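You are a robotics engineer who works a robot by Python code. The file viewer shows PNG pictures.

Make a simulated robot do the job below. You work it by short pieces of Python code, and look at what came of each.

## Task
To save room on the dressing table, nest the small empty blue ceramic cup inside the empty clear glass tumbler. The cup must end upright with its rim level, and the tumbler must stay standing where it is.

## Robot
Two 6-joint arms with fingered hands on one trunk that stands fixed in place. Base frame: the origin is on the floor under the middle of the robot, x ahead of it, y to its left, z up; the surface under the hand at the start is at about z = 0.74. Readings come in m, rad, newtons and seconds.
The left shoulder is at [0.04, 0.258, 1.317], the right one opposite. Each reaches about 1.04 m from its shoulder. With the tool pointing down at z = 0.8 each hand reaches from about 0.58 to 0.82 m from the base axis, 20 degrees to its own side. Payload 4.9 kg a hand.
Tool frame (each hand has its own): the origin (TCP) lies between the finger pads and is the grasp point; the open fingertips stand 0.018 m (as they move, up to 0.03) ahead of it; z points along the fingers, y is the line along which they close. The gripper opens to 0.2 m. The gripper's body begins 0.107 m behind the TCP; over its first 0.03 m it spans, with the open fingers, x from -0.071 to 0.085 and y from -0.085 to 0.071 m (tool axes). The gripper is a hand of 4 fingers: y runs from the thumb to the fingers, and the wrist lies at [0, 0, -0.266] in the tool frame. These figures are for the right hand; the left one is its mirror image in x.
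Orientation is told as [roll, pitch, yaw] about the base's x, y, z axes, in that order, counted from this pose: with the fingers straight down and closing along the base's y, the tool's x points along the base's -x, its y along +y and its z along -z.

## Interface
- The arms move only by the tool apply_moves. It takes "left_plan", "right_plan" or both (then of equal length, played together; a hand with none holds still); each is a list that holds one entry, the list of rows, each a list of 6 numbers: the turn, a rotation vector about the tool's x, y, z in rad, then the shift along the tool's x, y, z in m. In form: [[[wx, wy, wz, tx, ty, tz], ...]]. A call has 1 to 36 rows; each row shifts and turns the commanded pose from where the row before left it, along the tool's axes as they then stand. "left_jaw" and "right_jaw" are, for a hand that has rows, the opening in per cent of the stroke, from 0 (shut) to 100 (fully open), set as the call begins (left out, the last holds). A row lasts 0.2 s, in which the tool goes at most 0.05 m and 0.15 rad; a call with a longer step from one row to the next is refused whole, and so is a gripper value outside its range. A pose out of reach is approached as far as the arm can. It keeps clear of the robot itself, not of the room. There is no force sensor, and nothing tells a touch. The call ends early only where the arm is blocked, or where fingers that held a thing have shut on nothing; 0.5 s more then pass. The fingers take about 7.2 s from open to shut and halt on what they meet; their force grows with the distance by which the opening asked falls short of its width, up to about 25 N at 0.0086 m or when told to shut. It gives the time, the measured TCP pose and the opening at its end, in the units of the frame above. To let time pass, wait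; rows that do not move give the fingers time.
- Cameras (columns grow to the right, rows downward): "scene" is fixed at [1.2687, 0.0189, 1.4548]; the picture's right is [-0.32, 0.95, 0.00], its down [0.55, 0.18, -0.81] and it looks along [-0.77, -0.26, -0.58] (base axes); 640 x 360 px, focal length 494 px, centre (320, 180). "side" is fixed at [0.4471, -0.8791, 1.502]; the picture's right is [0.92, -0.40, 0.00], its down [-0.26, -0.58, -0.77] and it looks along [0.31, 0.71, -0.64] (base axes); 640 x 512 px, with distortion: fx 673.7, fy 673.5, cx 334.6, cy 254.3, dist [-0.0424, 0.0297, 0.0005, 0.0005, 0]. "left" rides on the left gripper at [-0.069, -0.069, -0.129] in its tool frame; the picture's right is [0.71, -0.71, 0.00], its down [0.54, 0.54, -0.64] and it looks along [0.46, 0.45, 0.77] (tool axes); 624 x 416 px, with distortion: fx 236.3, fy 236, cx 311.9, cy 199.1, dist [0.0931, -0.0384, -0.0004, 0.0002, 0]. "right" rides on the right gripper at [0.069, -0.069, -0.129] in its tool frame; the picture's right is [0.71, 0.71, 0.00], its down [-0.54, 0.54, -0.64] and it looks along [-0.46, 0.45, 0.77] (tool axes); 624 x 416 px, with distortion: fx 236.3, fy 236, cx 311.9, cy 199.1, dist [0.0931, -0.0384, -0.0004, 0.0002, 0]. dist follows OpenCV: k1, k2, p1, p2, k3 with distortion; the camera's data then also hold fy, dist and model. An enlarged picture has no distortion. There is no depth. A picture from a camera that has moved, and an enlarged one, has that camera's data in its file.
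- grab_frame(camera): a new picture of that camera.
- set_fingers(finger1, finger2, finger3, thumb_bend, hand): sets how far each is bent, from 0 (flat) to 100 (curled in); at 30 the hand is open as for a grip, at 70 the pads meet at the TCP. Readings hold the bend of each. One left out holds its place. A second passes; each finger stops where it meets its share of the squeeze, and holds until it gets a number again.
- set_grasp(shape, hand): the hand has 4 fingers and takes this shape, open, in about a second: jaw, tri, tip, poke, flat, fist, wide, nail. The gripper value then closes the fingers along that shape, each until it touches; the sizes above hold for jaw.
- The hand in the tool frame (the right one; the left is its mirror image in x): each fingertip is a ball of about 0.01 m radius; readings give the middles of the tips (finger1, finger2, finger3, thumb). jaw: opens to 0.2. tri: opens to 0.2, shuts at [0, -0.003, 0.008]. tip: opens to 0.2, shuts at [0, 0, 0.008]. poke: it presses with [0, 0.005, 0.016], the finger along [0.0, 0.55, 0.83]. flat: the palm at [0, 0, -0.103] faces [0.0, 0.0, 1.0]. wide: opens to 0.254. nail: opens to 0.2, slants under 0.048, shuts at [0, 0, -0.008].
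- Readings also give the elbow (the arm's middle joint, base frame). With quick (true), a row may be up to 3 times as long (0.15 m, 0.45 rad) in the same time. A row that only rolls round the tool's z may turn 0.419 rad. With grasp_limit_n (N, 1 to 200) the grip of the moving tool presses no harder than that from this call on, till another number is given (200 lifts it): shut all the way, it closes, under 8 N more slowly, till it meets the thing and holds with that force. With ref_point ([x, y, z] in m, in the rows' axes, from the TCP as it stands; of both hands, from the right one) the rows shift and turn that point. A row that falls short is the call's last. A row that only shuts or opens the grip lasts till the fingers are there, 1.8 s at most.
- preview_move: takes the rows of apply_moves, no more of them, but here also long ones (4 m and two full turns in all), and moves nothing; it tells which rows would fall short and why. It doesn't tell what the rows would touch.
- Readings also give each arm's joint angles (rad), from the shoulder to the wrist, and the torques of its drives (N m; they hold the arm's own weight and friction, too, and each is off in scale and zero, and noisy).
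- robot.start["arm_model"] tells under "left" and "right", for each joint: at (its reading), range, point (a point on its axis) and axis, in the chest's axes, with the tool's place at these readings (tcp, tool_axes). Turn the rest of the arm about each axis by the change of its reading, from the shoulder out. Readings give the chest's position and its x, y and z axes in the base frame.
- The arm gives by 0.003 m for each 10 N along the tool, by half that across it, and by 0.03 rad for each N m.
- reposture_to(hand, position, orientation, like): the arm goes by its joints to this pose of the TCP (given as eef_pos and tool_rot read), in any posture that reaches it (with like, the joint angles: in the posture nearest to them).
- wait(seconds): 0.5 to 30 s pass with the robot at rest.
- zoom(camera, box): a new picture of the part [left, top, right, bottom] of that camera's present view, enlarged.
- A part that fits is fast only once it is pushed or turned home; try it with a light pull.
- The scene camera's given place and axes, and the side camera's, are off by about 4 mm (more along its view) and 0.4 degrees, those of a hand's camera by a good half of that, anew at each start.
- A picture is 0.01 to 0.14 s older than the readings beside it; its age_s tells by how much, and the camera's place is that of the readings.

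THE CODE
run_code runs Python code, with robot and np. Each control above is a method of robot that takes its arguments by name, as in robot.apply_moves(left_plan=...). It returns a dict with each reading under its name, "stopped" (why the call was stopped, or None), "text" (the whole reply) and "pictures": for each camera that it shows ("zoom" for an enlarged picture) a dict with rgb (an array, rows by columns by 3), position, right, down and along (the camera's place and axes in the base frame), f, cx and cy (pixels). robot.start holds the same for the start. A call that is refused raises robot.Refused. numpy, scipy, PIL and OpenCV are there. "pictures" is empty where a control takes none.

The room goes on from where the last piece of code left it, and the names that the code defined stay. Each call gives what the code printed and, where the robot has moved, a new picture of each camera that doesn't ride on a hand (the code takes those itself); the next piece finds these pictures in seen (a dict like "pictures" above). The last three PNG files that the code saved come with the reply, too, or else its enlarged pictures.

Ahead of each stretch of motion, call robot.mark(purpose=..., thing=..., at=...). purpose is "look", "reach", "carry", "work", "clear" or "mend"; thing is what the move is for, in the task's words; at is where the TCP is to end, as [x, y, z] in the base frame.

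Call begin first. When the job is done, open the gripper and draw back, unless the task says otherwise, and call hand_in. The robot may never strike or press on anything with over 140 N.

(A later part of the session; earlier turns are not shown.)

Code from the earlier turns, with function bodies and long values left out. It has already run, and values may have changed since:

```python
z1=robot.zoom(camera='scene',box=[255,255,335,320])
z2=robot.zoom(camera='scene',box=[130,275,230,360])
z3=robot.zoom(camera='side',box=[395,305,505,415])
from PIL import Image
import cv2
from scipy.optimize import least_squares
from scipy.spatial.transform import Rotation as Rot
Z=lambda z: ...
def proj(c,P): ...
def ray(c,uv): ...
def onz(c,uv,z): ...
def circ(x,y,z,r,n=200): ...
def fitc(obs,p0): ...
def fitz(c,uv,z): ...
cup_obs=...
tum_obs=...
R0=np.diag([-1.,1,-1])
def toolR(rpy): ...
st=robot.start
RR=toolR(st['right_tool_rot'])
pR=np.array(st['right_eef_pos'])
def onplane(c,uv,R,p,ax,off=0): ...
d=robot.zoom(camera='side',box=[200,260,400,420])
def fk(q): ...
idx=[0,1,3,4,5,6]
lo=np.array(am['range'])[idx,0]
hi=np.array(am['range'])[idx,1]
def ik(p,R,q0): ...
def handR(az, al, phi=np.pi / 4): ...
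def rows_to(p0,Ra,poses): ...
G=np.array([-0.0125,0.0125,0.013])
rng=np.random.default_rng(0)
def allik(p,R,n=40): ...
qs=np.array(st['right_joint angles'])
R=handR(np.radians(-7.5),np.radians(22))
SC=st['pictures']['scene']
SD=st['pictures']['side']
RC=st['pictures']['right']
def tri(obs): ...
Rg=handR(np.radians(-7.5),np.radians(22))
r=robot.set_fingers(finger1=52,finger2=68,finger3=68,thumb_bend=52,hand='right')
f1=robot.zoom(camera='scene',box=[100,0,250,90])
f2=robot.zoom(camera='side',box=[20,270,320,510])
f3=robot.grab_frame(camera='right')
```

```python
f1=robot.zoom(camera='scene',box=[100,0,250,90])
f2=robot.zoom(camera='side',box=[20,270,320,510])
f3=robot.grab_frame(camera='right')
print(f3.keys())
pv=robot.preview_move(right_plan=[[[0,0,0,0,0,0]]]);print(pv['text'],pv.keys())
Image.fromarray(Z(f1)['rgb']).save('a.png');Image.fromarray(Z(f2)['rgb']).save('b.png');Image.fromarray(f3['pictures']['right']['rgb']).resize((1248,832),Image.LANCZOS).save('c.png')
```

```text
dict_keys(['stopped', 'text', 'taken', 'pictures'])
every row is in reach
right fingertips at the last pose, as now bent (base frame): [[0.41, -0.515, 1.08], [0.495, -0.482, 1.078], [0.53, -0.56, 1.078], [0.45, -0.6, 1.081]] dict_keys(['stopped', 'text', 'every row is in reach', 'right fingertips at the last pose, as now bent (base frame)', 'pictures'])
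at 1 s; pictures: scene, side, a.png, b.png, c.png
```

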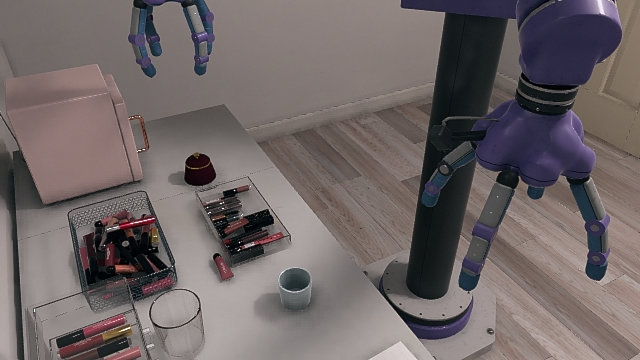

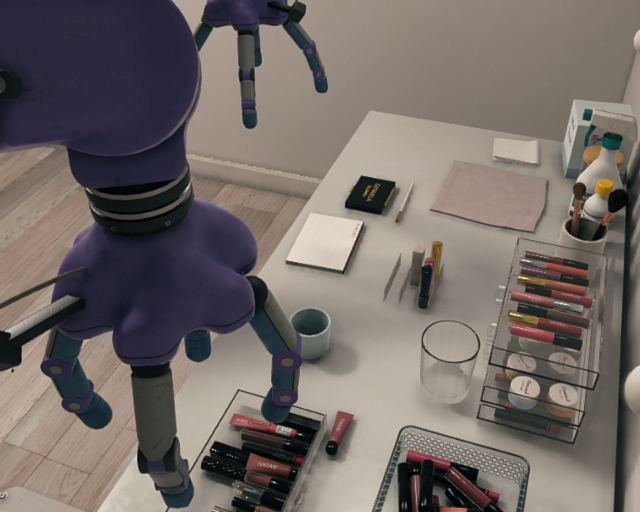

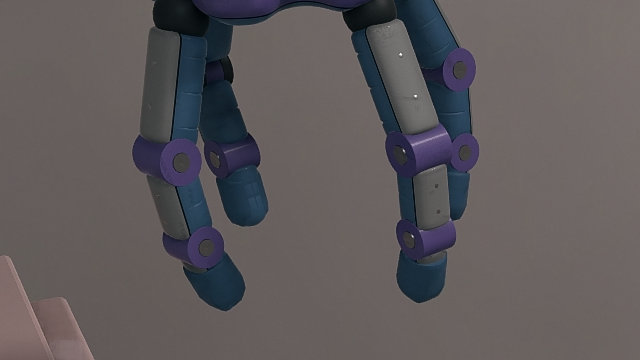

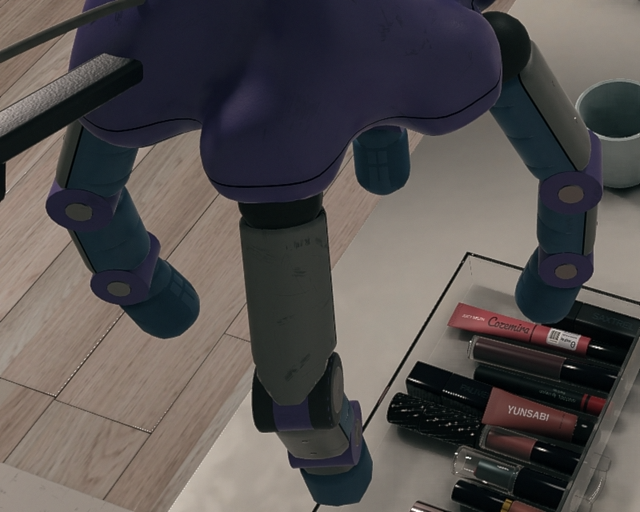

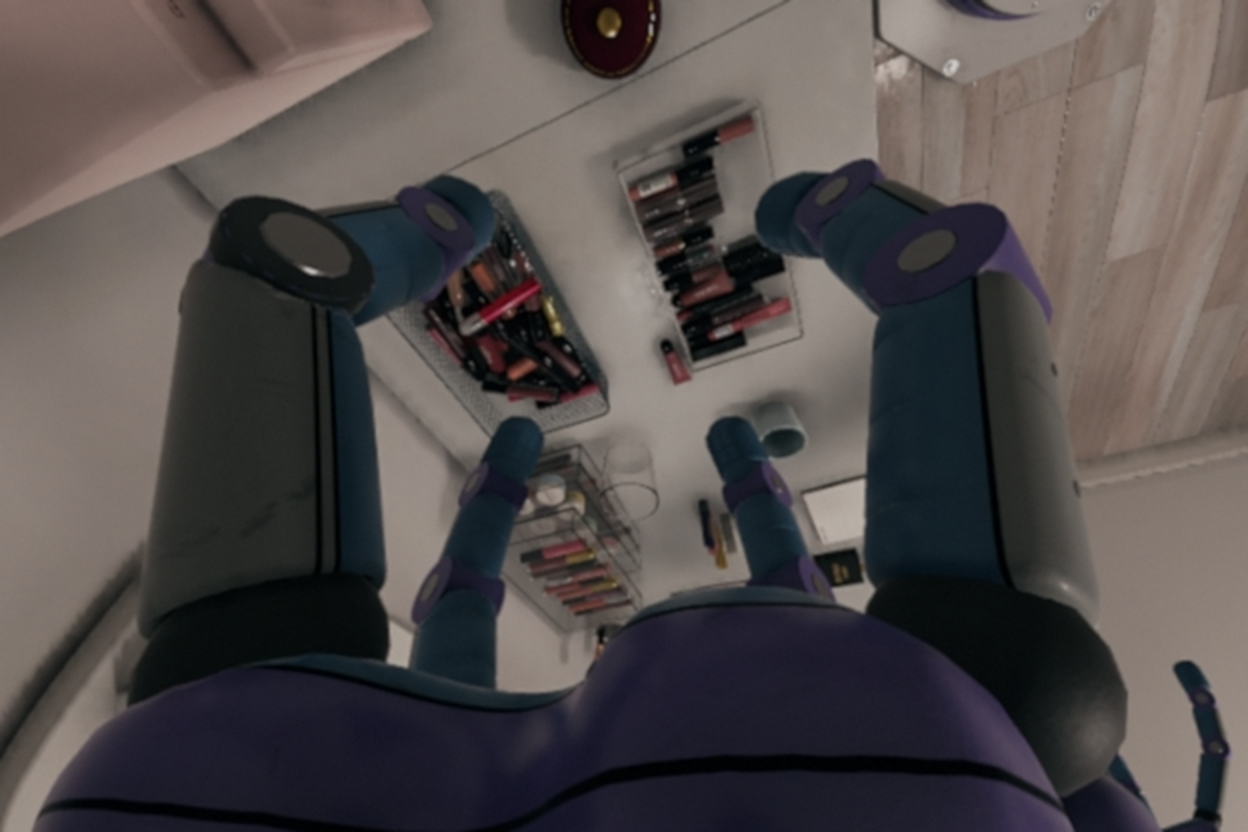

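```python
print(onplane(Z(f2),[(570,194),(566,271),(78,212),(118,289)],RR,pR,1,-0.0115).round(4))
print(onplane(Z(f2),[(505,42)],RR,pR,1,0).round(4), onplane(Z(d),[(178,88)],RR,pR,1,0).round(4))
tips=pR+np.array(r['right_fingertips'])@RR.T
print(proj(Z(f2),tips)); print(proj(Z(f1),tips)); print(2*proj(f3['pictures']['right'],tips))
HC=f3['pictures']['right']
# finger1 joints: triangulate side + hand camera
for a_,b_ in (((78,212),(927/2,250/2)),((118,289),(830/2,192/2))):
    print(RR.T@(tri([(Z(f2),a_),(HC,b_)])-pR))
print(onplane(HC,[(927/2,250/2),(830/2,192/2),(1014/2,219/2),(969/2,100/2)],RR,pR,1,-0.0115).round(4))
print(onplane(HC,[(305/2,243/2),(441/2,213/2),(238/2,221/2),(278/2,100/2)],RR,pR,0,0.0115).round(4))
z8=robot.zoom(camera='side',box=[255,290,365,378])
```

```text
[[-0.0784 -0.0115 -0.049 ]
 [-0.0753 -0.0115 -0.009 ]
 [ 0.0823 -0.0115 -0.0497]
 [ 0.0792 -0.0115 -0.0094]]
[[-0.0607  0.     -0.1077]] [[-0.0605  0.     -0.1098]]
[[174.05778524 301.23055716]
 [379.45525751 171.63235603]
 [533.64207497 290.56446043]
 [339.88708921 458.90142513]]
[[446.69402031 195.95576973]
 [422.03787283 269.61144196]
 [232.47461975 276.94223298]
 [255.21831403 202.11720075]]
[[780.39469848 225.91965112]
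 [722.18539858 437.95566309]
 [516.16482439 439.26350163]
 [457.78735905 228.58101468]]
[ 0.08565508 -0.00509273 -0.04296784]
[ 0.08154951 -0.00684953 -0.00380993]
[[ 0.0842 -0.0115 -0.0519]
 [ 0.0807 -0.0115 -0.0134]
 [ 0.0937 -0.0115 -0.0574]
 [ 0.1064 -0.0115 -0.0206]]
[[ 0.0115 -0.0842 -0.0494]
 [ 0.0115 -0.0721 -0.0091]
 [ 0.0115 -0.0916 -0.0541]
 [ 0.0115 -0.1053 -0.0161]]
at 1 s; pictures: 025_zoom.png
```

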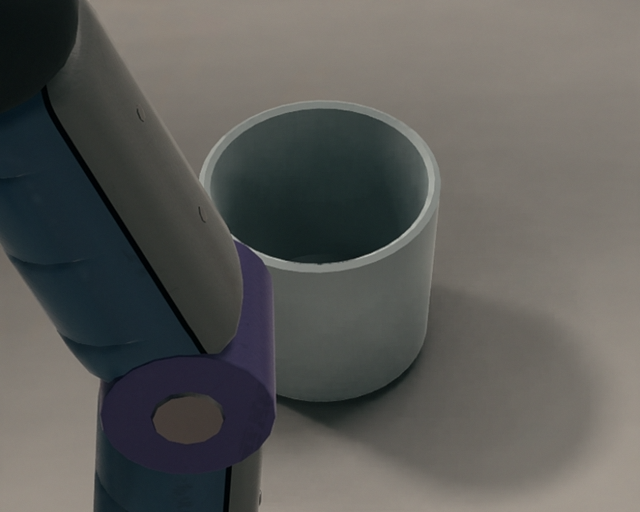

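```python
def rpy(R): return [float(x) for x in Rot.from_matrix(R@R0.T).as_euler('xyz')]
p=np.array([0.697,-0.220,0.945])-Rg@G
qe,e=ik(p,Rg,[0.46,-0.16,0,1.72,0.59,-2.25,0.11]); print(qe,e,rpy(Rg))
try:
    r=robot.reposture_to(hand='right',position=[float(x) for x in p],orientation=rpy(Rg),like=[float(x) for x in qe])
    print(r['text'])
    f3=robot.grab_frame(camera='right')
    Image.fromarray(f3['pictures']['right']['rgb']).resize((1248,832),Image.LANCZOS).save('c.png')
except robot.Refused as ex: print(ex)
```

```text
[ 0.4531292  -0.15634306  0.          1.71598935  0.58953291 -2.23576591
  0.10137079] 5.1155591232467535e-15 [0.2782769139364958, -0.2680865918754429, -0.9540635971524551]
time: 9.3
left_eef_pos: [0.7312, 0.0959, 1.0325]
left_tool_rot: [0.002, -0.002, -0.364]
left_width: 0.1997
left_shape: jaw
left_bend: [30.0, 30.0, 30.0, 30.0]
left_fingertips: [[-0.1104, 0.0007, 0.0077], [0.0003, 0.1095, 0.0083], [0.1103, -0.0001, 0.0084], [0.0003, -0.1099, 0.0077]]
left_joint angles: [1.018, -0.265, 0.0, 0.988, 1.004, -2.71, 2.527]
left_joint torques: [47.78, -5.52, -1.63, 16.21, 0.21, 0.46, 0.47]
left_elbow: [0.3664, 0.161, 1.1568]
right_eef_pos: [0.6762, -0.2177, 0.9512]
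right_tool_rot: [0.278, -0.267, -0.951]
right_width: 0.0625
right_shape: fingers
right_bend: [52.0, 68.0, 68.0, 52.0]
right_fingertips: [[0.0553, 0.0001, 0.0082], [0.0001, 0.0146, 0.0079], [-0.0147, -0.0001, 0.008], [0.0004, -0.055, 0.0076]]
right_joint angles: [0.45, -0.154, 0.0, 1.721, 0.597, -2.239, 0.101]
right_joint torques: [22.43, -3.18, 0.78, 11.3, 0.03, 0.42, -0.04]
right_elbow: [0.2325, -0.1983, 0.9975]
chest position: [-0.0008, -0.0002, 1.317]
chest axes: [[1.0, 0.0, -0.0001], [0.0, 1.0, 0.0], [0.0001, 0.0, 1.0]]
at 9 s; pictures: scene, side, c.png
```

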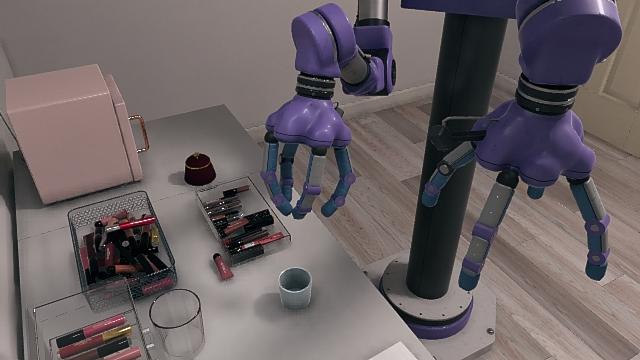

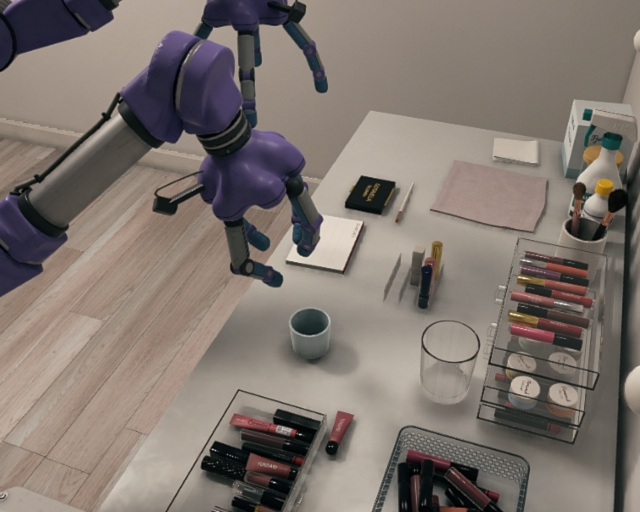

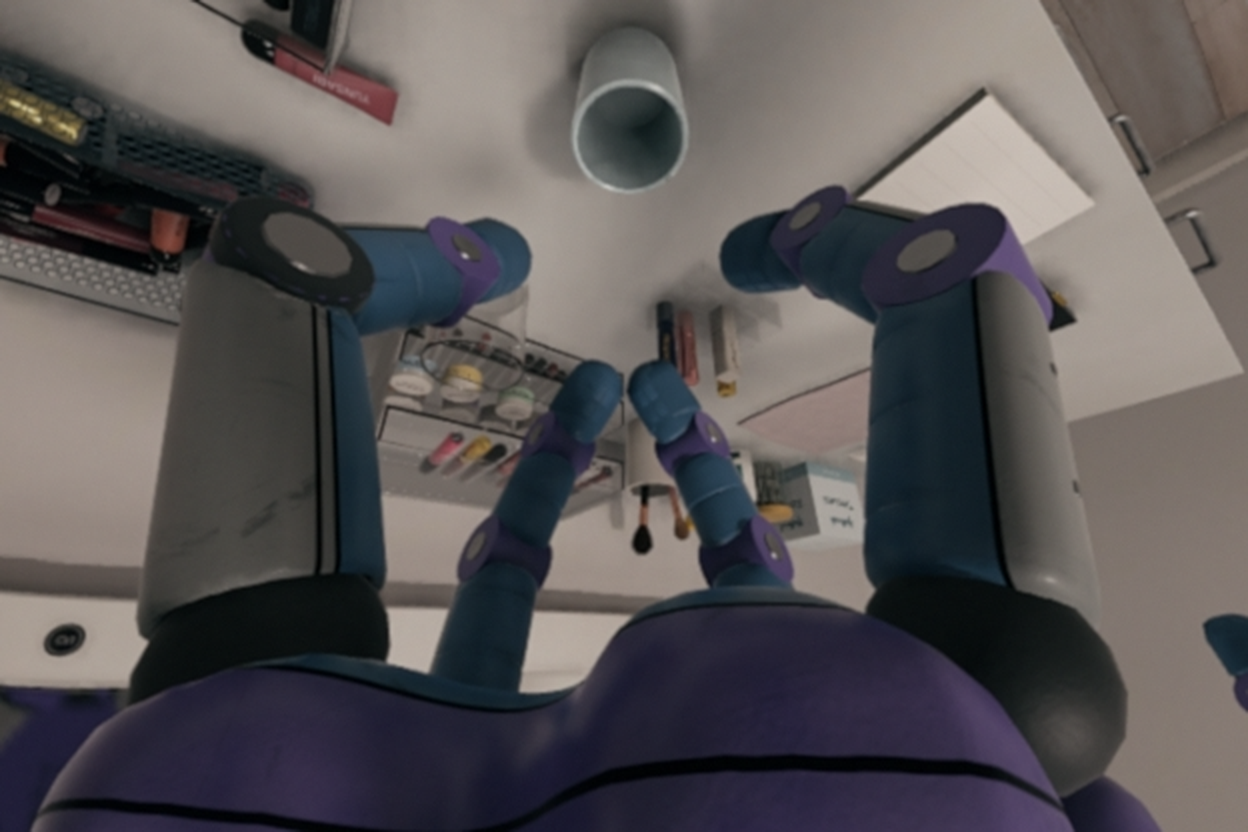

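```python
def pose(r): return np.array(r['right_eef_pos']),toolR(r['right_tool_rot'])
p1,R1=pose(r); r1=r; HC1=f3['pictures']['right']
g1=robot.zoom(camera='scene',box=[240,130,380,225])
g2=robot.zoom(camera='side',box=[210,160,350,295])
g3=robot.zoom(camera='right',box=[212,170,412,304])
tips=p1+np.array(r['right_fingertips'])@R1.T
for g in (g1,g2,g3): print(proj(Z(g),tips).round(1))
```

```text
[[387.1 297.9]
 [281.2 305.9]
 [238.2 292.9]
 [234.2 250.3]]
[[256.2 304.9]
 [395.8 289.4]
 [410.7 325. ]
 [301.3 440.1]]
[[ 509.6 -124.4]
 [ 353.4   73. ]
 [ 266.    72.9]
 [ 111.7 -123.9]]
at 9 s; pictures: 029_zoom.png, 030_zoom.png, 031_zoom.png
```

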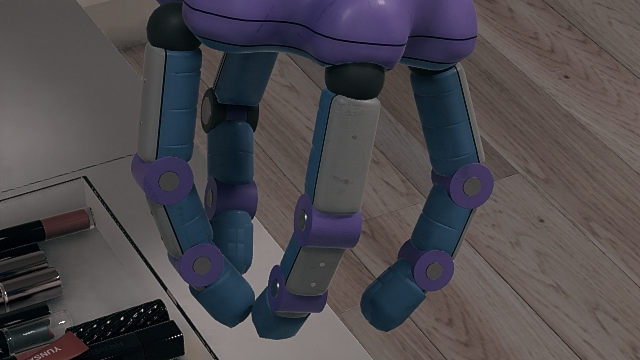

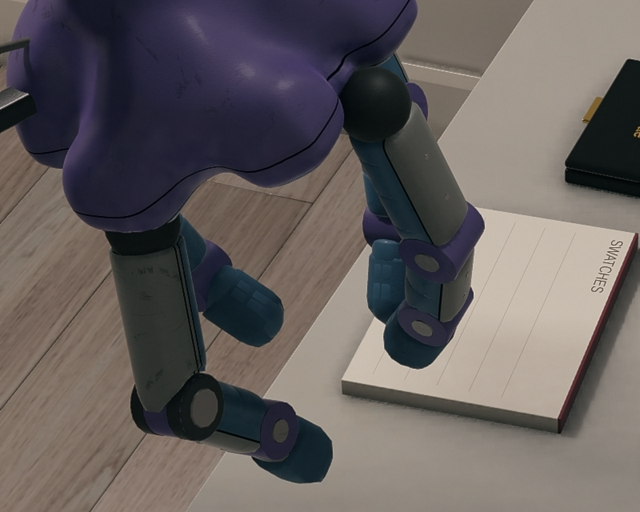

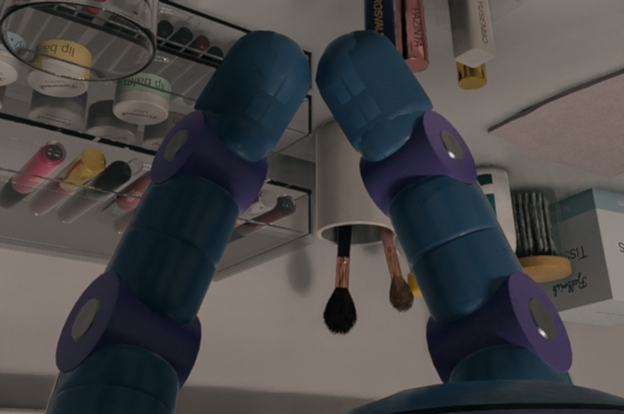

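```python
g4=robot.zoom(camera='right',box=[245,5,385,105])
g5=robot.zoom(camera='right',box=[180,125,300,205])
g6=robot.zoom(camera='side',box=[255,290,365,378])
```

```text
at 9 s; pictures: 032_zoom.png, 033_zoom.png, 034_zoom.png
```

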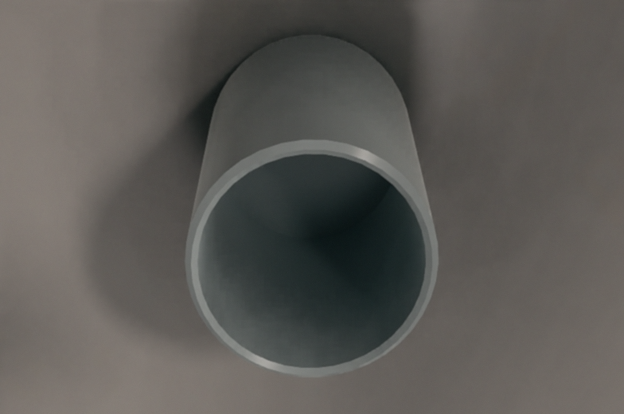

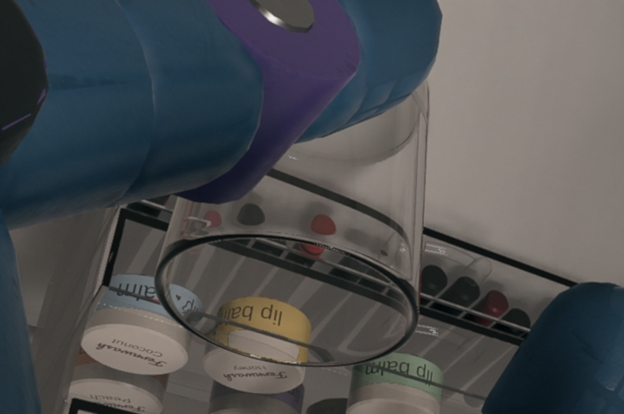

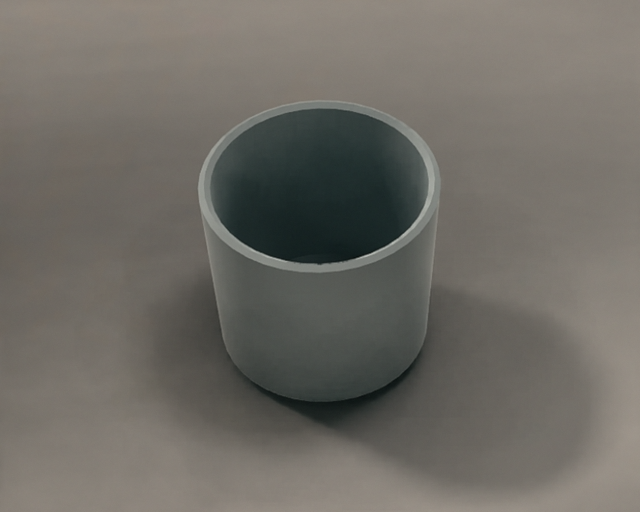

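```python
print('f3 hand',onplane(Z(g3),[(86,318),(175,145)],R1,p1,1,-0.0115).round(4))
print('f2 hand',onplane(Z(g3),[(542,318),(452,145)],R1,p1,0,0.0115).round(4))
print('scene f3,f1',onplane(Z(g1),[(170,181),(203,266),(472,187),(433,271)],R1,p1,1,0.0115).round(4), onplane(Z(g1),[(172,28),(232,303),(386,307)],R1,p1,1,0).round(4))
print('side f3',onplane(Z(g2),[(426,262),(421,328)],R1,p1,1,-0.0115).round(4))
cup_o=[cup_obs[0],(Z(g6),[(198,186),(441,186),(322,100),(318,273)]),cup_obs[2],(Z(g4),[(185,260),(438,258),(311,139),(313,378)])]
cup_i=[(Z(z1),[(234,138),(405,133),(322,72),(318,201)]),(Z(g6),[(211,186),(429,186),(322,109),(318,263)]),(Z(g4),[(198,261),(426,259),(311,154),(313,367)])]
print(fitc(cup_o,[.7,-.22,.8,.03]),fitc(cup_i,[.7,-.22,.8,.03]))
for z in (0.79,0.795,0.8):
    print(z,[fitz(c_,uv,z).round(4) for c_,uv in cup_o],[fitz(c_,uv,z).round(4) for c_,uv in cup_i])
tum_o=tum_obs+[(Z(g5),[(154,281),(419,312),(260,232),(320,367),(370,258),(200,338)])]
for z in (0.825,0.83,0.835):
    print(z,[fitz(c_,uv,z).round(4) for c_,uv in tum_o])
for z in (0.735,0.74,0.745):
    print(z,fitz(Z(g4),[(309,34),(250,55),(370,55),(222,92),(400,92)],z).round(4),fitz(Z(g6),[(325,402),(250,382),(400,378),(226,350),(424,345)],z).round(4))
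```

```text
f3 hand [[-0.0506 -0.0115 -0.0474]
 [-0.0302 -0.0115 -0.0136]]
f2 hand [[ 0.0115  0.0544 -0.0456]
 [ 0.0115  0.0334 -0.0113]]
scene f3,f1 [[-0.0558  0.0115 -0.0442]
 [-0.0363  0.0115 -0.0079]
 [ 0.0809  0.0115 -0.0488]
 [ 0.0696  0.0115 -0.0093]] [[-0.0605  0.     -0.1055]
 [-0.0168  0.      0.0127]
 [ 0.0556  0.      0.0125]]
side f3 [[-0.0515 -0.0115 -0.0418]
 [-0.0324 -0.0115 -0.0062]]
(array([ 0.69757109, -0.21752994,  0.79358105,  0.03097867]), np.float64(0.0047204792777480985)) (array([ 0.69798935, -0.21836232,  0.79277518,  0.02782642]), np.float64(0.0019259807627619793))
0.79 [array([ 0.6954, -0.2201,  0.031 ]), array([ 0.6974, -0.2165,  0.031 ]), array([ 0.6986, -0.2099,  0.0313]), array([ 0.7015, -0.2171,  0.0316])] [array([ 0.6956, -0.2202,  0.0279]), array([ 0.6975, -0.2166,  0.0277]), array([ 0.7013, -0.217 ,  0.0284])]
0.795 [array([ 0.6997, -0.2183,  0.0308]), array([ 0.6956, -0.2212,  0.0308]), array([ 0.695 , -0.2141,  0.0309]), array([ 0.6981, -0.2168,  0.031 ])] [array([ 0.6999, -0.2184,  0.0277]), array([ 0.6957, -0.2212,  0.0275]), array([ 0.6979, -0.2166,  0.0278])]
0.8 [array([ 0.704 , -0.2165,  0.0305]), array([ 0.6939, -0.2258,  0.0306]), array([ 0.6913, -0.2184,  0.0306]), array([ 0.6947, -0.2164,  0.0303])] [array([ 0.7042, -0.2166,  0.0275]), array([ 0.694 , -0.2259,  0.0273]), array([ 0.6945, -0.2163,  0.0272])]
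0.825 [array([ 0.8438, -0.3684,  0.0402]), array([ 0.8481, -0.3606,  0.0401]), array([ 0.8517, -0.3562,  0.0402]), array([ 0.8577, -0.3668,  0.0415])]
0.83 [array([ 0.8472, -0.3653,  0.0399]), array([ 0.8451, -0.3645,  0.0398]), array([ 0.8459, -0.359 ,  0.0397]), array([ 0.85  , -0.3628,  0.0405])]
0.835 [array([ 0.8506, -0.3623,  0.0396]), array([ 0.8422, -0.3683,  0.0395]), array([ 0.84  , -0.3618,  0.0392]), array([ 0.8423, -0.3588,  0.0395])]
0.735 [ 0.7019 -0.2172  0.0272] [ 0.6984 -0.2142  0.0274]
0.74 [ 0.6991 -0.2169  0.0268] [ 0.6968 -0.2185  0.0272]
0.745 [ 0.6963 -0.2166  0.0263] [ 0.6951 -0.2229  0.027 ]
at 9 s; pictures: none, as the robot has not moved
```

```python
print('thumb',onplane(HC1,[(305/2,243/2),(467/2,247/2)],R1,p1,0,0.0115).round(4),'f1',onplane(HC1,[(927/2,250/2),(805/2,218/2)],R1,p1,1,-0.0115).round(4))
print('basket',tri([(SD,(405,428)),(SC,(175,268))]).round(3),tri([(SD,(527,462)),(SC,(86,294))]).round(3))
tum_i=[(Z(z2),[(196,168),(402,122),(318,63),(275,221)]),(Z(z3),[(194,160),(452,182),(318,75),(335,264)])]
print([fitz(c_,uv,0.831).round(4) for c_,uv in tum_i])
L=[0.0625,0.0395,0.0268];B=np.array([0.059,-0.108])
def fing(rho):
    def pts(x):
        an=np.cumsum([x[0],-x[1],-0.4*x[1]]); return B+np.cumsum(np.c_[np.sin(an),np.cos(an)]*np.array(L)[:,None],0)
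    s=least_squares(lambda x:pts(x)[-1]-[rho,0.008],[0,0.5]); return pts(s.x)
print(fing(0.0146).round(4),fing(0.055).round(4))
from scipy.optimize import brentq
def axis_pts(rho,al):
    J=fing(rho); P=np.vstack([np.linspace(J[2],J[1],40),np.linspace(J[1],J[0],40)])
    return (handR(0,al)@np.c_[np.zeros(80),P[:,0],P[:,1]].T).T
def ringgap(A,x,z,rr): 
    return np.hypot(rr-np.hypot(A[:,0]-x,A[:,1]),A[:,2]-z)
for al in (18,22,26,30):
  for bend in (67.5,67,66,65):
    A=axis_pts(0.01+(70-bend)*0.0025,np.radians(al)); x=A[0,0]
    for _ in range(3):
        z=brentq(lambda z:ringgap(A,x,z,0.0278).min()-0.01,A[0,2]-0.02,A[0,2]+0.025); i=ringgap(A,x,z,0.0278).argmin(); x=A[i,0]
    z2_=brentq(lambda z:ringgap(A,x,z,0.0375).min()-0.01,z,z+0.04)
    print(al,bend,'depth',round(z-A[0,2],4),'rim centre rel TCP',round(x,4),round(z,4),'h',round(z2_-z,4),i)
```

```text
thumb [[ 0.0115 -0.0844 -0.0523]
 [ 0.0115 -0.0641 -0.0181]] f1 [[ 0.0827 -0.0115 -0.0521]
 [ 0.0722 -0.0115 -0.0155]]
basket [ 0.738 -0.441  0.789] [ 0.846 -0.548  0.796]
[array([ 0.848 , -0.3644,  0.0375]), array([ 0.8444, -0.3652,  0.0376])]
[[ 0.0529 -0.0458]
 [ 0.0324 -0.012 ]
 [ 0.0146  0.008 ]] [[ 0.0841 -0.0508]
 [ 0.071  -0.0135]
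 [ 0.055   0.008 ]]
18 67.5 depth 0.0087 rim centre rel TCP 0.0169 0.0047 h 0.02 23
18 67 depth 0.007 rim centre rel TCP 0.0174 0.0032 h 0.0191 20
18 66 depth 0.0037 rim centre rel TCP 0.0183 0.0005 h 0.0174 15
18 65 depth 0.0006 rim centre rel TCP 0.0192 -0.0021 h 0.0162 10
22 67.5 depth 0.0089 rim centre rel TCP 0.0162 0.0058 h 0.0205 23
22 67 depth 0.0072 rim centre rel TCP 0.0168 0.0044 h 0.0197 20
22 66 depth 0.0039 rim centre rel TCP 0.0179 0.0018 h 0.018 15
22 65 depth 0.0007 rim centre rel TCP 0.019 -0.0008 h 0.0167 10
26 67.5 depth 0.0091 rim centre rel TCP 0.0154 0.0069 h 0.0208 23
26 67 depth 0.0073 rim centre rel TCP 0.0161 0.0056 h 0.02 20
26 66 depth 0.004 rim centre rel TCP 0.0174 0.003 h 0.0184 15
26 65 depth 0.0008 rim centre rel TCP 0.0186 0.0006 h 0.0171 10
30 67.5 depth 0.0092 rim centre rel TCP 0.0146 0.008 h 0.0208 23
30 67 depth 0.0074 rim centre rel TCP 0.0153 0.0067 h 0.0201 20
30 66 depth 0.0041 rim centre rel TCP 0.0168 0.0042 h 0.0186 15
30 65 depth 0.0008 rim centre rel TCP 0.0181 0.0018 h 0.0174 9
at 9 s; pictures: none, as the robot has not moved
```

```python
cmd=[p.copy(),Rg.copy()]; print(cmd[0],p1)
U=np.array([np.cos(np.radians(-7.5)),np.sin(np.radians(-7.5)),0]);V=np.array([-U[1],U[0],0]);EZ=np.array([0,0,1.])
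def play(pts,**kw):
    global r
    rows=rows_to(cmd[0],cmd[1],[(np.array(q),cmd[1]) for q in pts])
    r=robot.apply_moves(right_plan=[rows],**kw); cmd[0]=np.array(pts[-1])
    show(r); return r
def show(r):
    print('stopped',r['stopped'],'t',r['time'],'cmd',cmd[0].round(4))
    for k in ('eef_pos','tool_rot','shape','bend','fingertips','joint angles','joint torques'): print(' ',k,r['right_'+k])
def line(tgt,n,**kw):
    s=np.linspace(0,1,n+1)[1:]; s=s*s*(3-2*s)
    return play([cmd[0]+(np.array(tgt)-cmd[0])*x for x in s],**kw)
cupc=np.array([0.698,-0.218,0.794]); off=0.0165*U+0.005*EZ
grip=cupc-off
robot.mark(purpose='reach',thing='small blue ceramic cup',at=grip.tolist())
line(grip+0.026*EZ,9)
p2,R2=pose(r)
h1=robot.zoom(camera='scene',box=[240,225,350,315])
h2=robot.zoom(camera='side',box=[250,268,370,364])
h3=robot.zoom(camera='right',box=[212,90,412,224])
tips=p2+np.array(r['right_fingertips'])@R2.T; print(tips)
for g in (h1,h2,h3): print(proj(Z(g),tips).round(1))
```

```text
[ 0.67592155 -0.21722497  0.95043122] [ 0.6762 -0.2177  0.9512]
stopped None t 11.4 cmd [ 0.6816 -0.2158  0.815 ]
  eef_pos [0.6791, -0.2148, 0.8163]
  tool_rot [0.28, -0.267, -0.949]
  shape fingers
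  bend [52.0, 68.0, 68.0, 52.0]
  fingertips [[0.0553, 0.0001, 0.0082], [0.0001, 0.0146, 0.0079], [-0.0147, -0.0001, 0.008], [0.0004, -0.055, 0.0076]]
  joint angles [0.332, -0.131, 0.0, 1.536, 0.382, -1.796, -0.099]
  joint torques [21.72, -3.18, 1.23, 12.76, 0.0, 0.46, 0.05]
[[ 0.65115632 -0.17175118  0.79413495]
 [ 0.69277034 -0.20603958  0.81284213]
 [ 0.69026407 -0.22674821  0.81273576]
 [ 0.64107613 -0.24887864  0.79448826]]
[[452.2 167.6]
 [350.2 184.5]
 [308.6 170. ]
 [303.6 115. ]]
[[108.5 219.4]
 [288.3 207.8]
 [307.8 259.2]
 [169.2 414.2]]
[[509.1 106.9]
 [352.4 308.1]
 [264.4 308. ]
 [108.7 107.4]]
at 11 s; pictures: scene, side, 036_zoom.png, 037_zoom.png, 038_zoom.png
```

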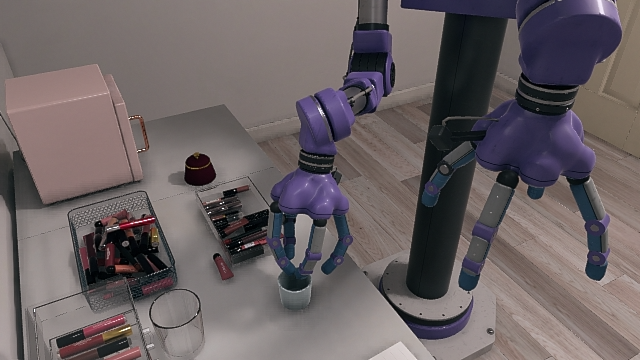

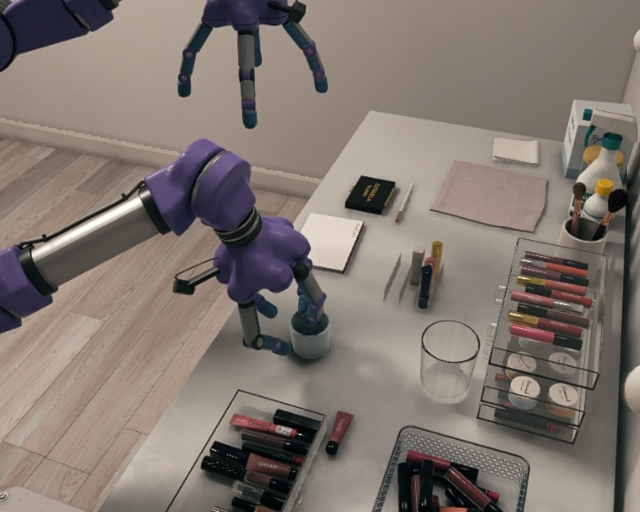

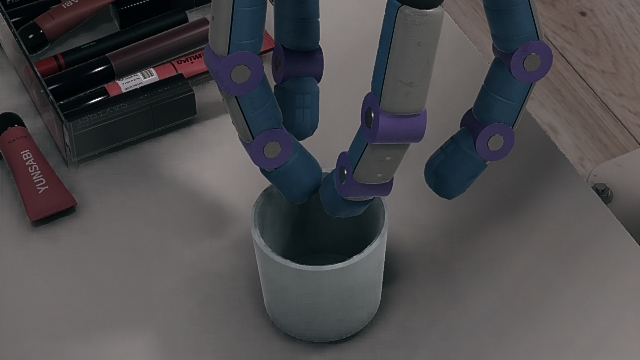

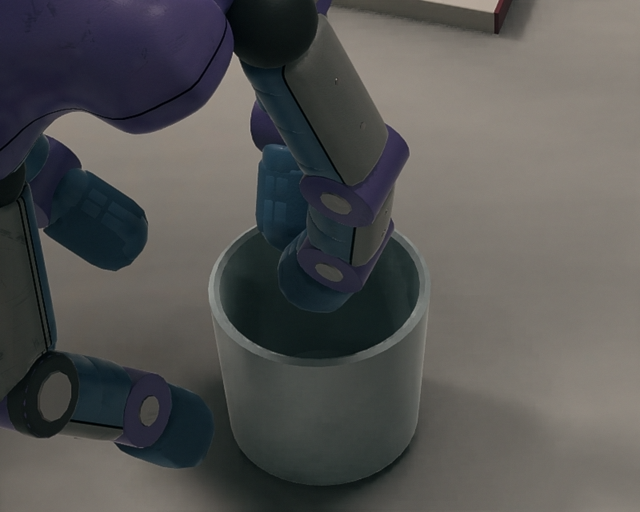

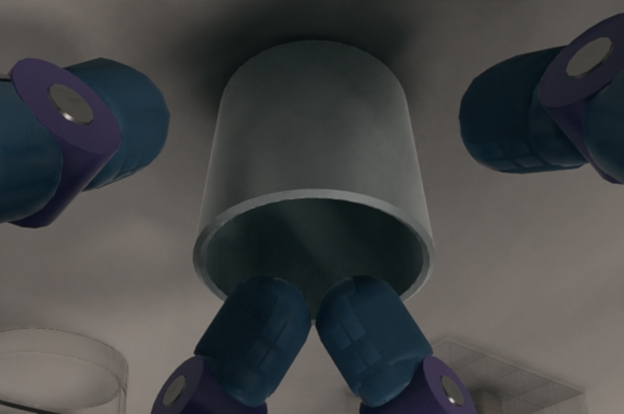

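```python
o3=(Z(h3),[(193,256),(436,254),(314,188),(240,203),(390,204),(314,324),(222,299),(408,298)])
print(fitc([o3],[.7,-.22,.8,.03]),fitc([o3,cup_o[3]],[.7,-.22,.8,.03]),fitc([o3,cup_o[3],cup_o[2]],[.7,-.22,.8,.03]))
for z in (0.792,0.794,0.796): print(z,fitz(*o3,z).round(4),fitz(*cup_o[3],z).round(4))
print(Z(h3)['position'],R2.T@(Z(h3)['position']-p2),R2.T@Z(h3)['along'],R1.T@(Z(g3)['position']-p1),R1.T@Z(g3)['along'])
# fixed cameras: finger1 tip and cup rim seen by both
print('f1 tip',tri([(Z(h1),(449,174)),(Z(h2),(114,235))]),tips[0])
print('f3 tip',tri([(Z(h1),(298,180)),(Z(h2),(313,277))]),tips[2])
print('cup',tri([(Z(h1),(319.5,221)),(Z(h2),(319.5,288))]))
def overlay(c,Ps,name,s=2):
    im=cv2.resize(c['rgb'].copy(),None,fx=s,fy=s,interpolation=cv2.INTER_CUBIC)
    for P in Ps:
        for u,v in proj(c,P): cv2.circle(im,(int(u*s),int(v*s)),1,(255,255,0),-1)
    Image.fromarray(im).save(name)
def ball(c,P,rr=0.01):
    a=np.linspace(0,2*np.pi,40); d=P-c['position']; d/=np.linalg.norm(d); e1=np.cross(d,[0,0,1]); e1/=np.linalg.norm(e1); e2=np.cross(d,e1)
    return P+rr*(np.outer(np.cos(a),e1)+np.outer(np.sin(a),e2))
for g,n in ((h1,'a'),(h2,'b'),(h3,'c')): overlay(Z(g),[circ(*cupc,0.031,80)]+[ball(Z(g),t) for t in tips],n+'.png')
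```

```text
(array([ 5.41002522e-01, -1.96600307e-01,  9.01098322e-01,  4.91049551e-07]), np.float64(5.819604043229995e-09)) (array([ 0.69652081, -0.21591041,  0.7975456 ,  0.03037213]), np.float64(0.0009091399675270999)) (array([ 0.69487079, -0.21605517,  0.79824482,  0.03030047]), np.float64(0.0028094562494068026))
0.792 [ 0.7049 -0.2166  0.0318] [ 0.7001 -0.217   0.0314]
0.794 [ 0.7019 -0.2162  0.0313] [ 0.6988 -0.2169  0.0311]
0.796 [ 0.6989 -0.2158  0.0307] [ 0.6974 -0.2167  0.0309]
[ 0.541  -0.1966  0.9011] [ 0.06948822 -0.06814353 -0.13085005] [-0.45491056  0.45303305  0.76664892] [ 0.07080175 -0.07043898 -0.12961914] [-0.45448852  0.45601153  0.76517147]
f1 tip [ 0.65163223 -0.17346334  0.78962088] [ 0.65115632 -0.17175118  0.79413495]
f3 tip [ 0.69158865 -0.23030967  0.80774783] [ 0.69026407 -0.22674821  0.81273576]
cup [ 0.69735738 -0.21873136  0.79078791]
at 11 s; pictures: a.png, b.png, c.png
```

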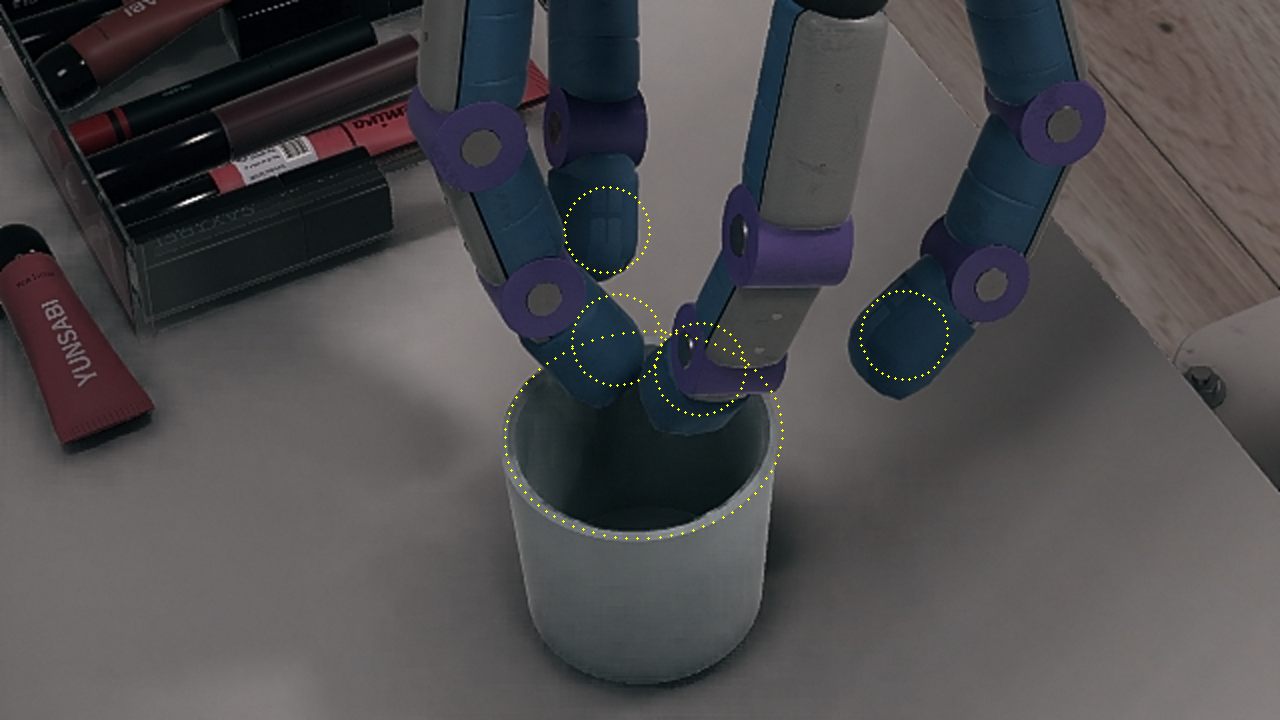

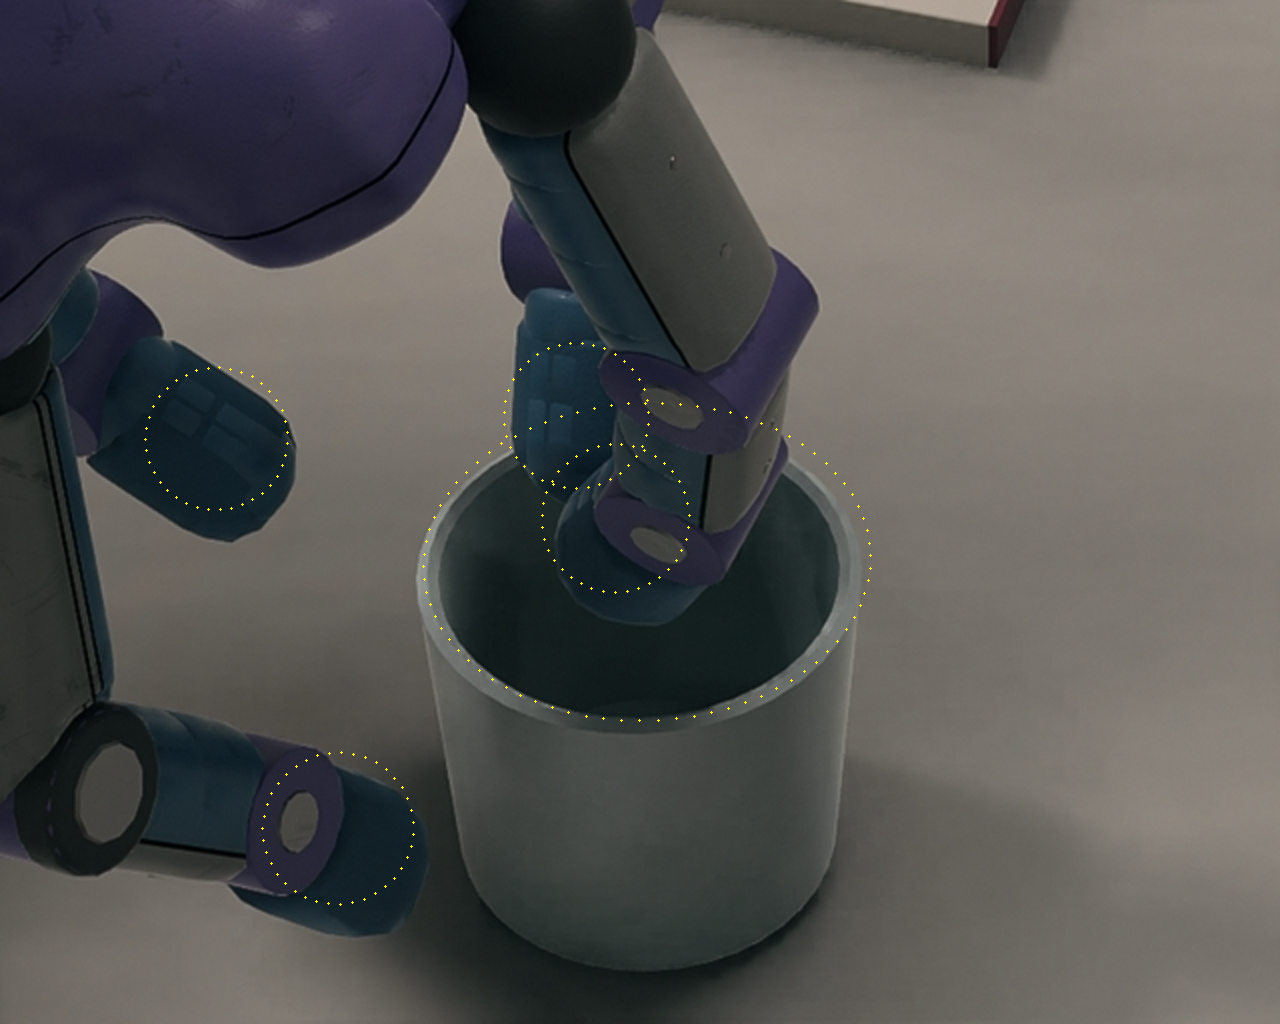

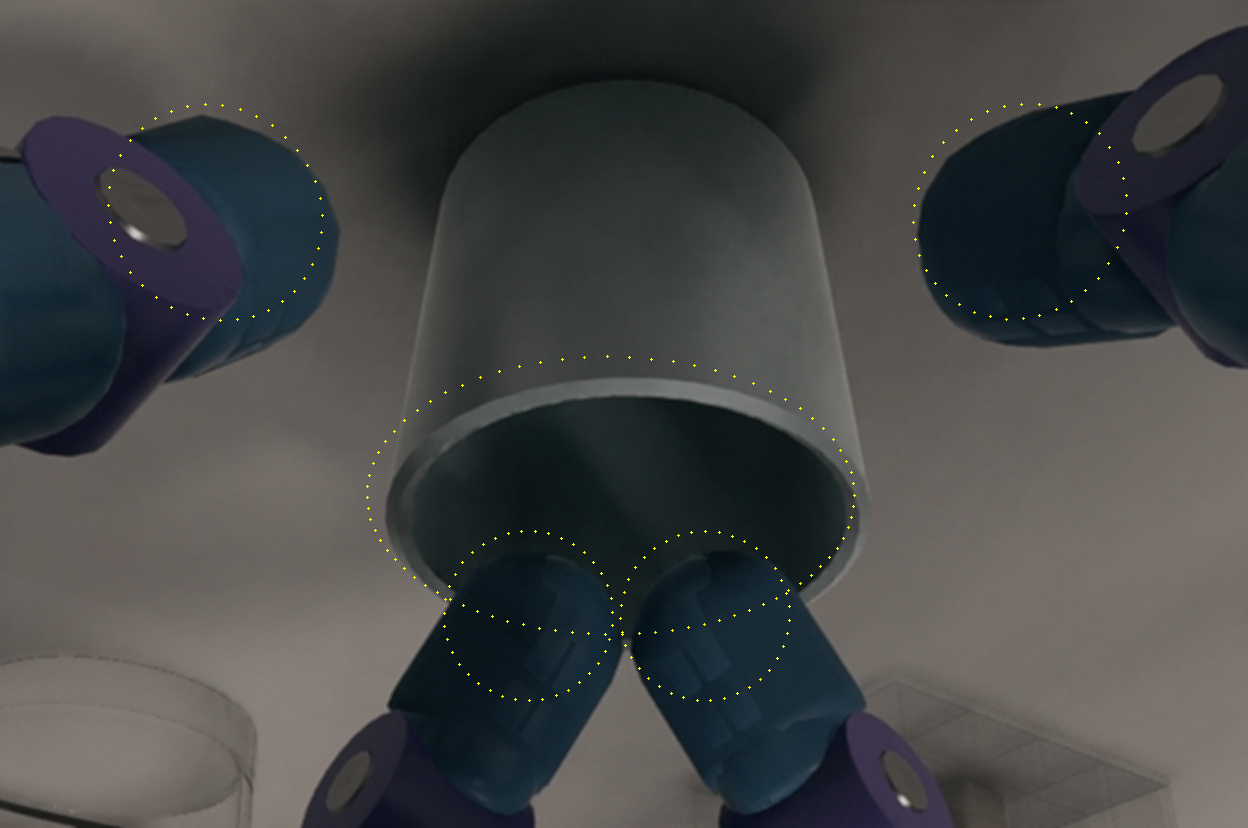

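```python
line(cmd[0]+np.array([0.0015,0.0002,-0.0263]),5)
p3,R3=pose(r)
k0=robot.zoom(camera='right',box=[212,110,412,244])
r=robot.set_fingers(finger2=65,finger3=65,hand='right'); show(r)
k1=robot.zoom(camera='right',box=[212,110,412,244])
k2=robot.zoom(camera='scene',box=[240,225,350,315])
for g,n in ((k0,'a'),(k1,'b'),(k2,'c')): Image.fromarray(Z(g)['rgb']).save(n+'.png')
```

```text
stopped None t 12.9 cmd [ 0.6831 -0.2156  0.7887]
  eef_pos [0.6842, -0.216, 0.7896]
  tool_rot [0.279, -0.268, -0.951]
  shape fingers
  bend [52.0, 68.0, 68.0, 52.0]
  fingertips [[0.0553, 0.0001, 0.0082], [-0.0007, 0.0136, 0.0084], [-0.0136, 0.0009, 0.0082], [0.0004, -0.055, 0.0076]]
  joint angles [0.326, -0.124, 0.0, 1.475, 0.347, -1.702, -0.129]
  joint torques [19.51, -3.23, 0.62, 11.57, -0.11, 0.49, 0.05]
stopped None t 13.9 cmd [ 0.6831 -0.2156  0.7887]
  eef_pos [0.6842, -0.2148, 0.7896]
  tool_rot [0.281, -0.268, -0.951]
  shape fingers
  bend [52.0, 68.0, 68.0, 52.0]
  fingertips [[0.0553, 0.0001, 0.0082], [-0.0027, 0.0188, 0.0044], [-0.0183, 0.0008, 0.0041], [0.0004, -0.055, 0.0076]]
  joint angles [0.325, -0.124, 0.0, 1.477, 0.347, -1.702, -0.129]
  joint torques [18.96, -3.52, 0.82, 10.8, -0.17, 0.33, 0.03]
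at 14 s; pictures: scene, side, a.png, b.png, c.png
```

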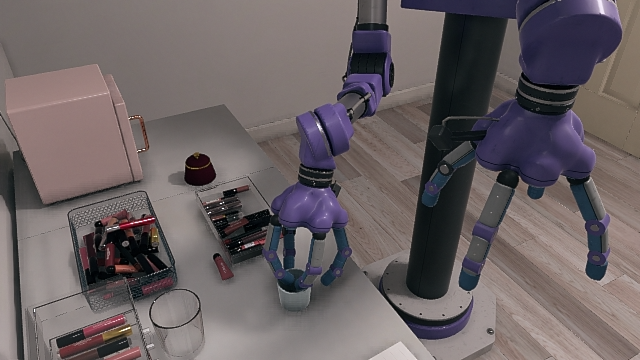

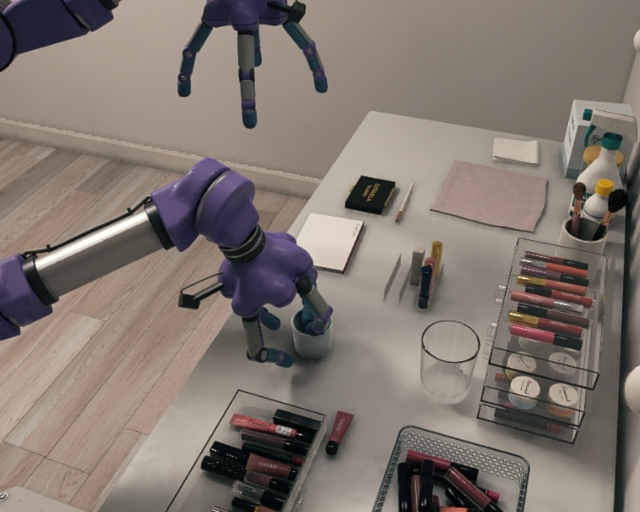

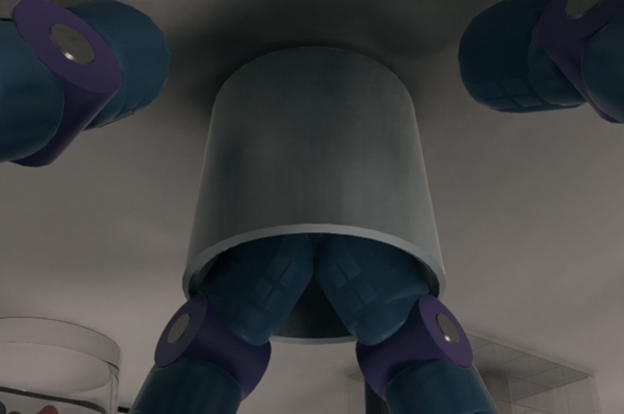

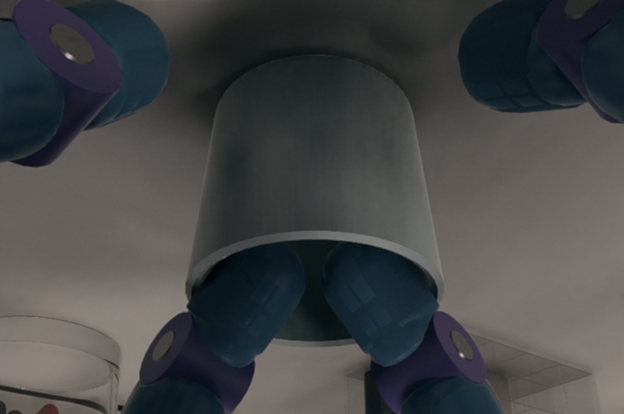

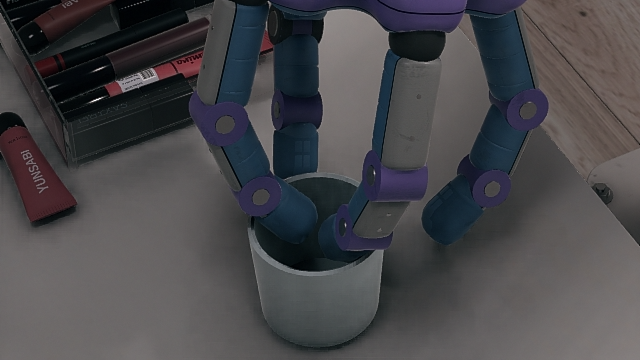

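```python
p4,R4=pose(r)
k3=robot.zoom(camera='side',box=[257,280,363,365])
k4=robot.zoom(camera='scene',box=[242,252,348,312])
k5=robot.zoom(camera='right',box=[252,170,372,250])
for z in (0.7957,0.798,0.80):
    print(z,fitz(Z(k0),[(183,287),(446,286),(315,223),(315,344)],z).round(4),fitz(Z(k1),[(185,292),(444,291),(315,231),(315,347)],z).round(4))
print(proj(Z(k1),p4+np.array(r['right_fingertips'])@R4.T))
```

```text
0.7957 [ 0.6971 -0.2167  0.0306] [ 0.7009 -0.217   0.0307]
0.798 [ 0.6925 -0.2161  0.0297] [ 0.6962 -0.2165  0.0298]
0.8 [ 0.6885 -0.2156  0.0289] [ 0.6921 -0.216   0.029 ]
[[514.49708199  56.75348762]
 [362.27417297 279.33345403]
 [262.97111056 274.86882299]
 [118.29135733  57.83895887]]
at 14 s; pictures: 046_zoom.png, 047_zoom.png, 048_zoom.png
```

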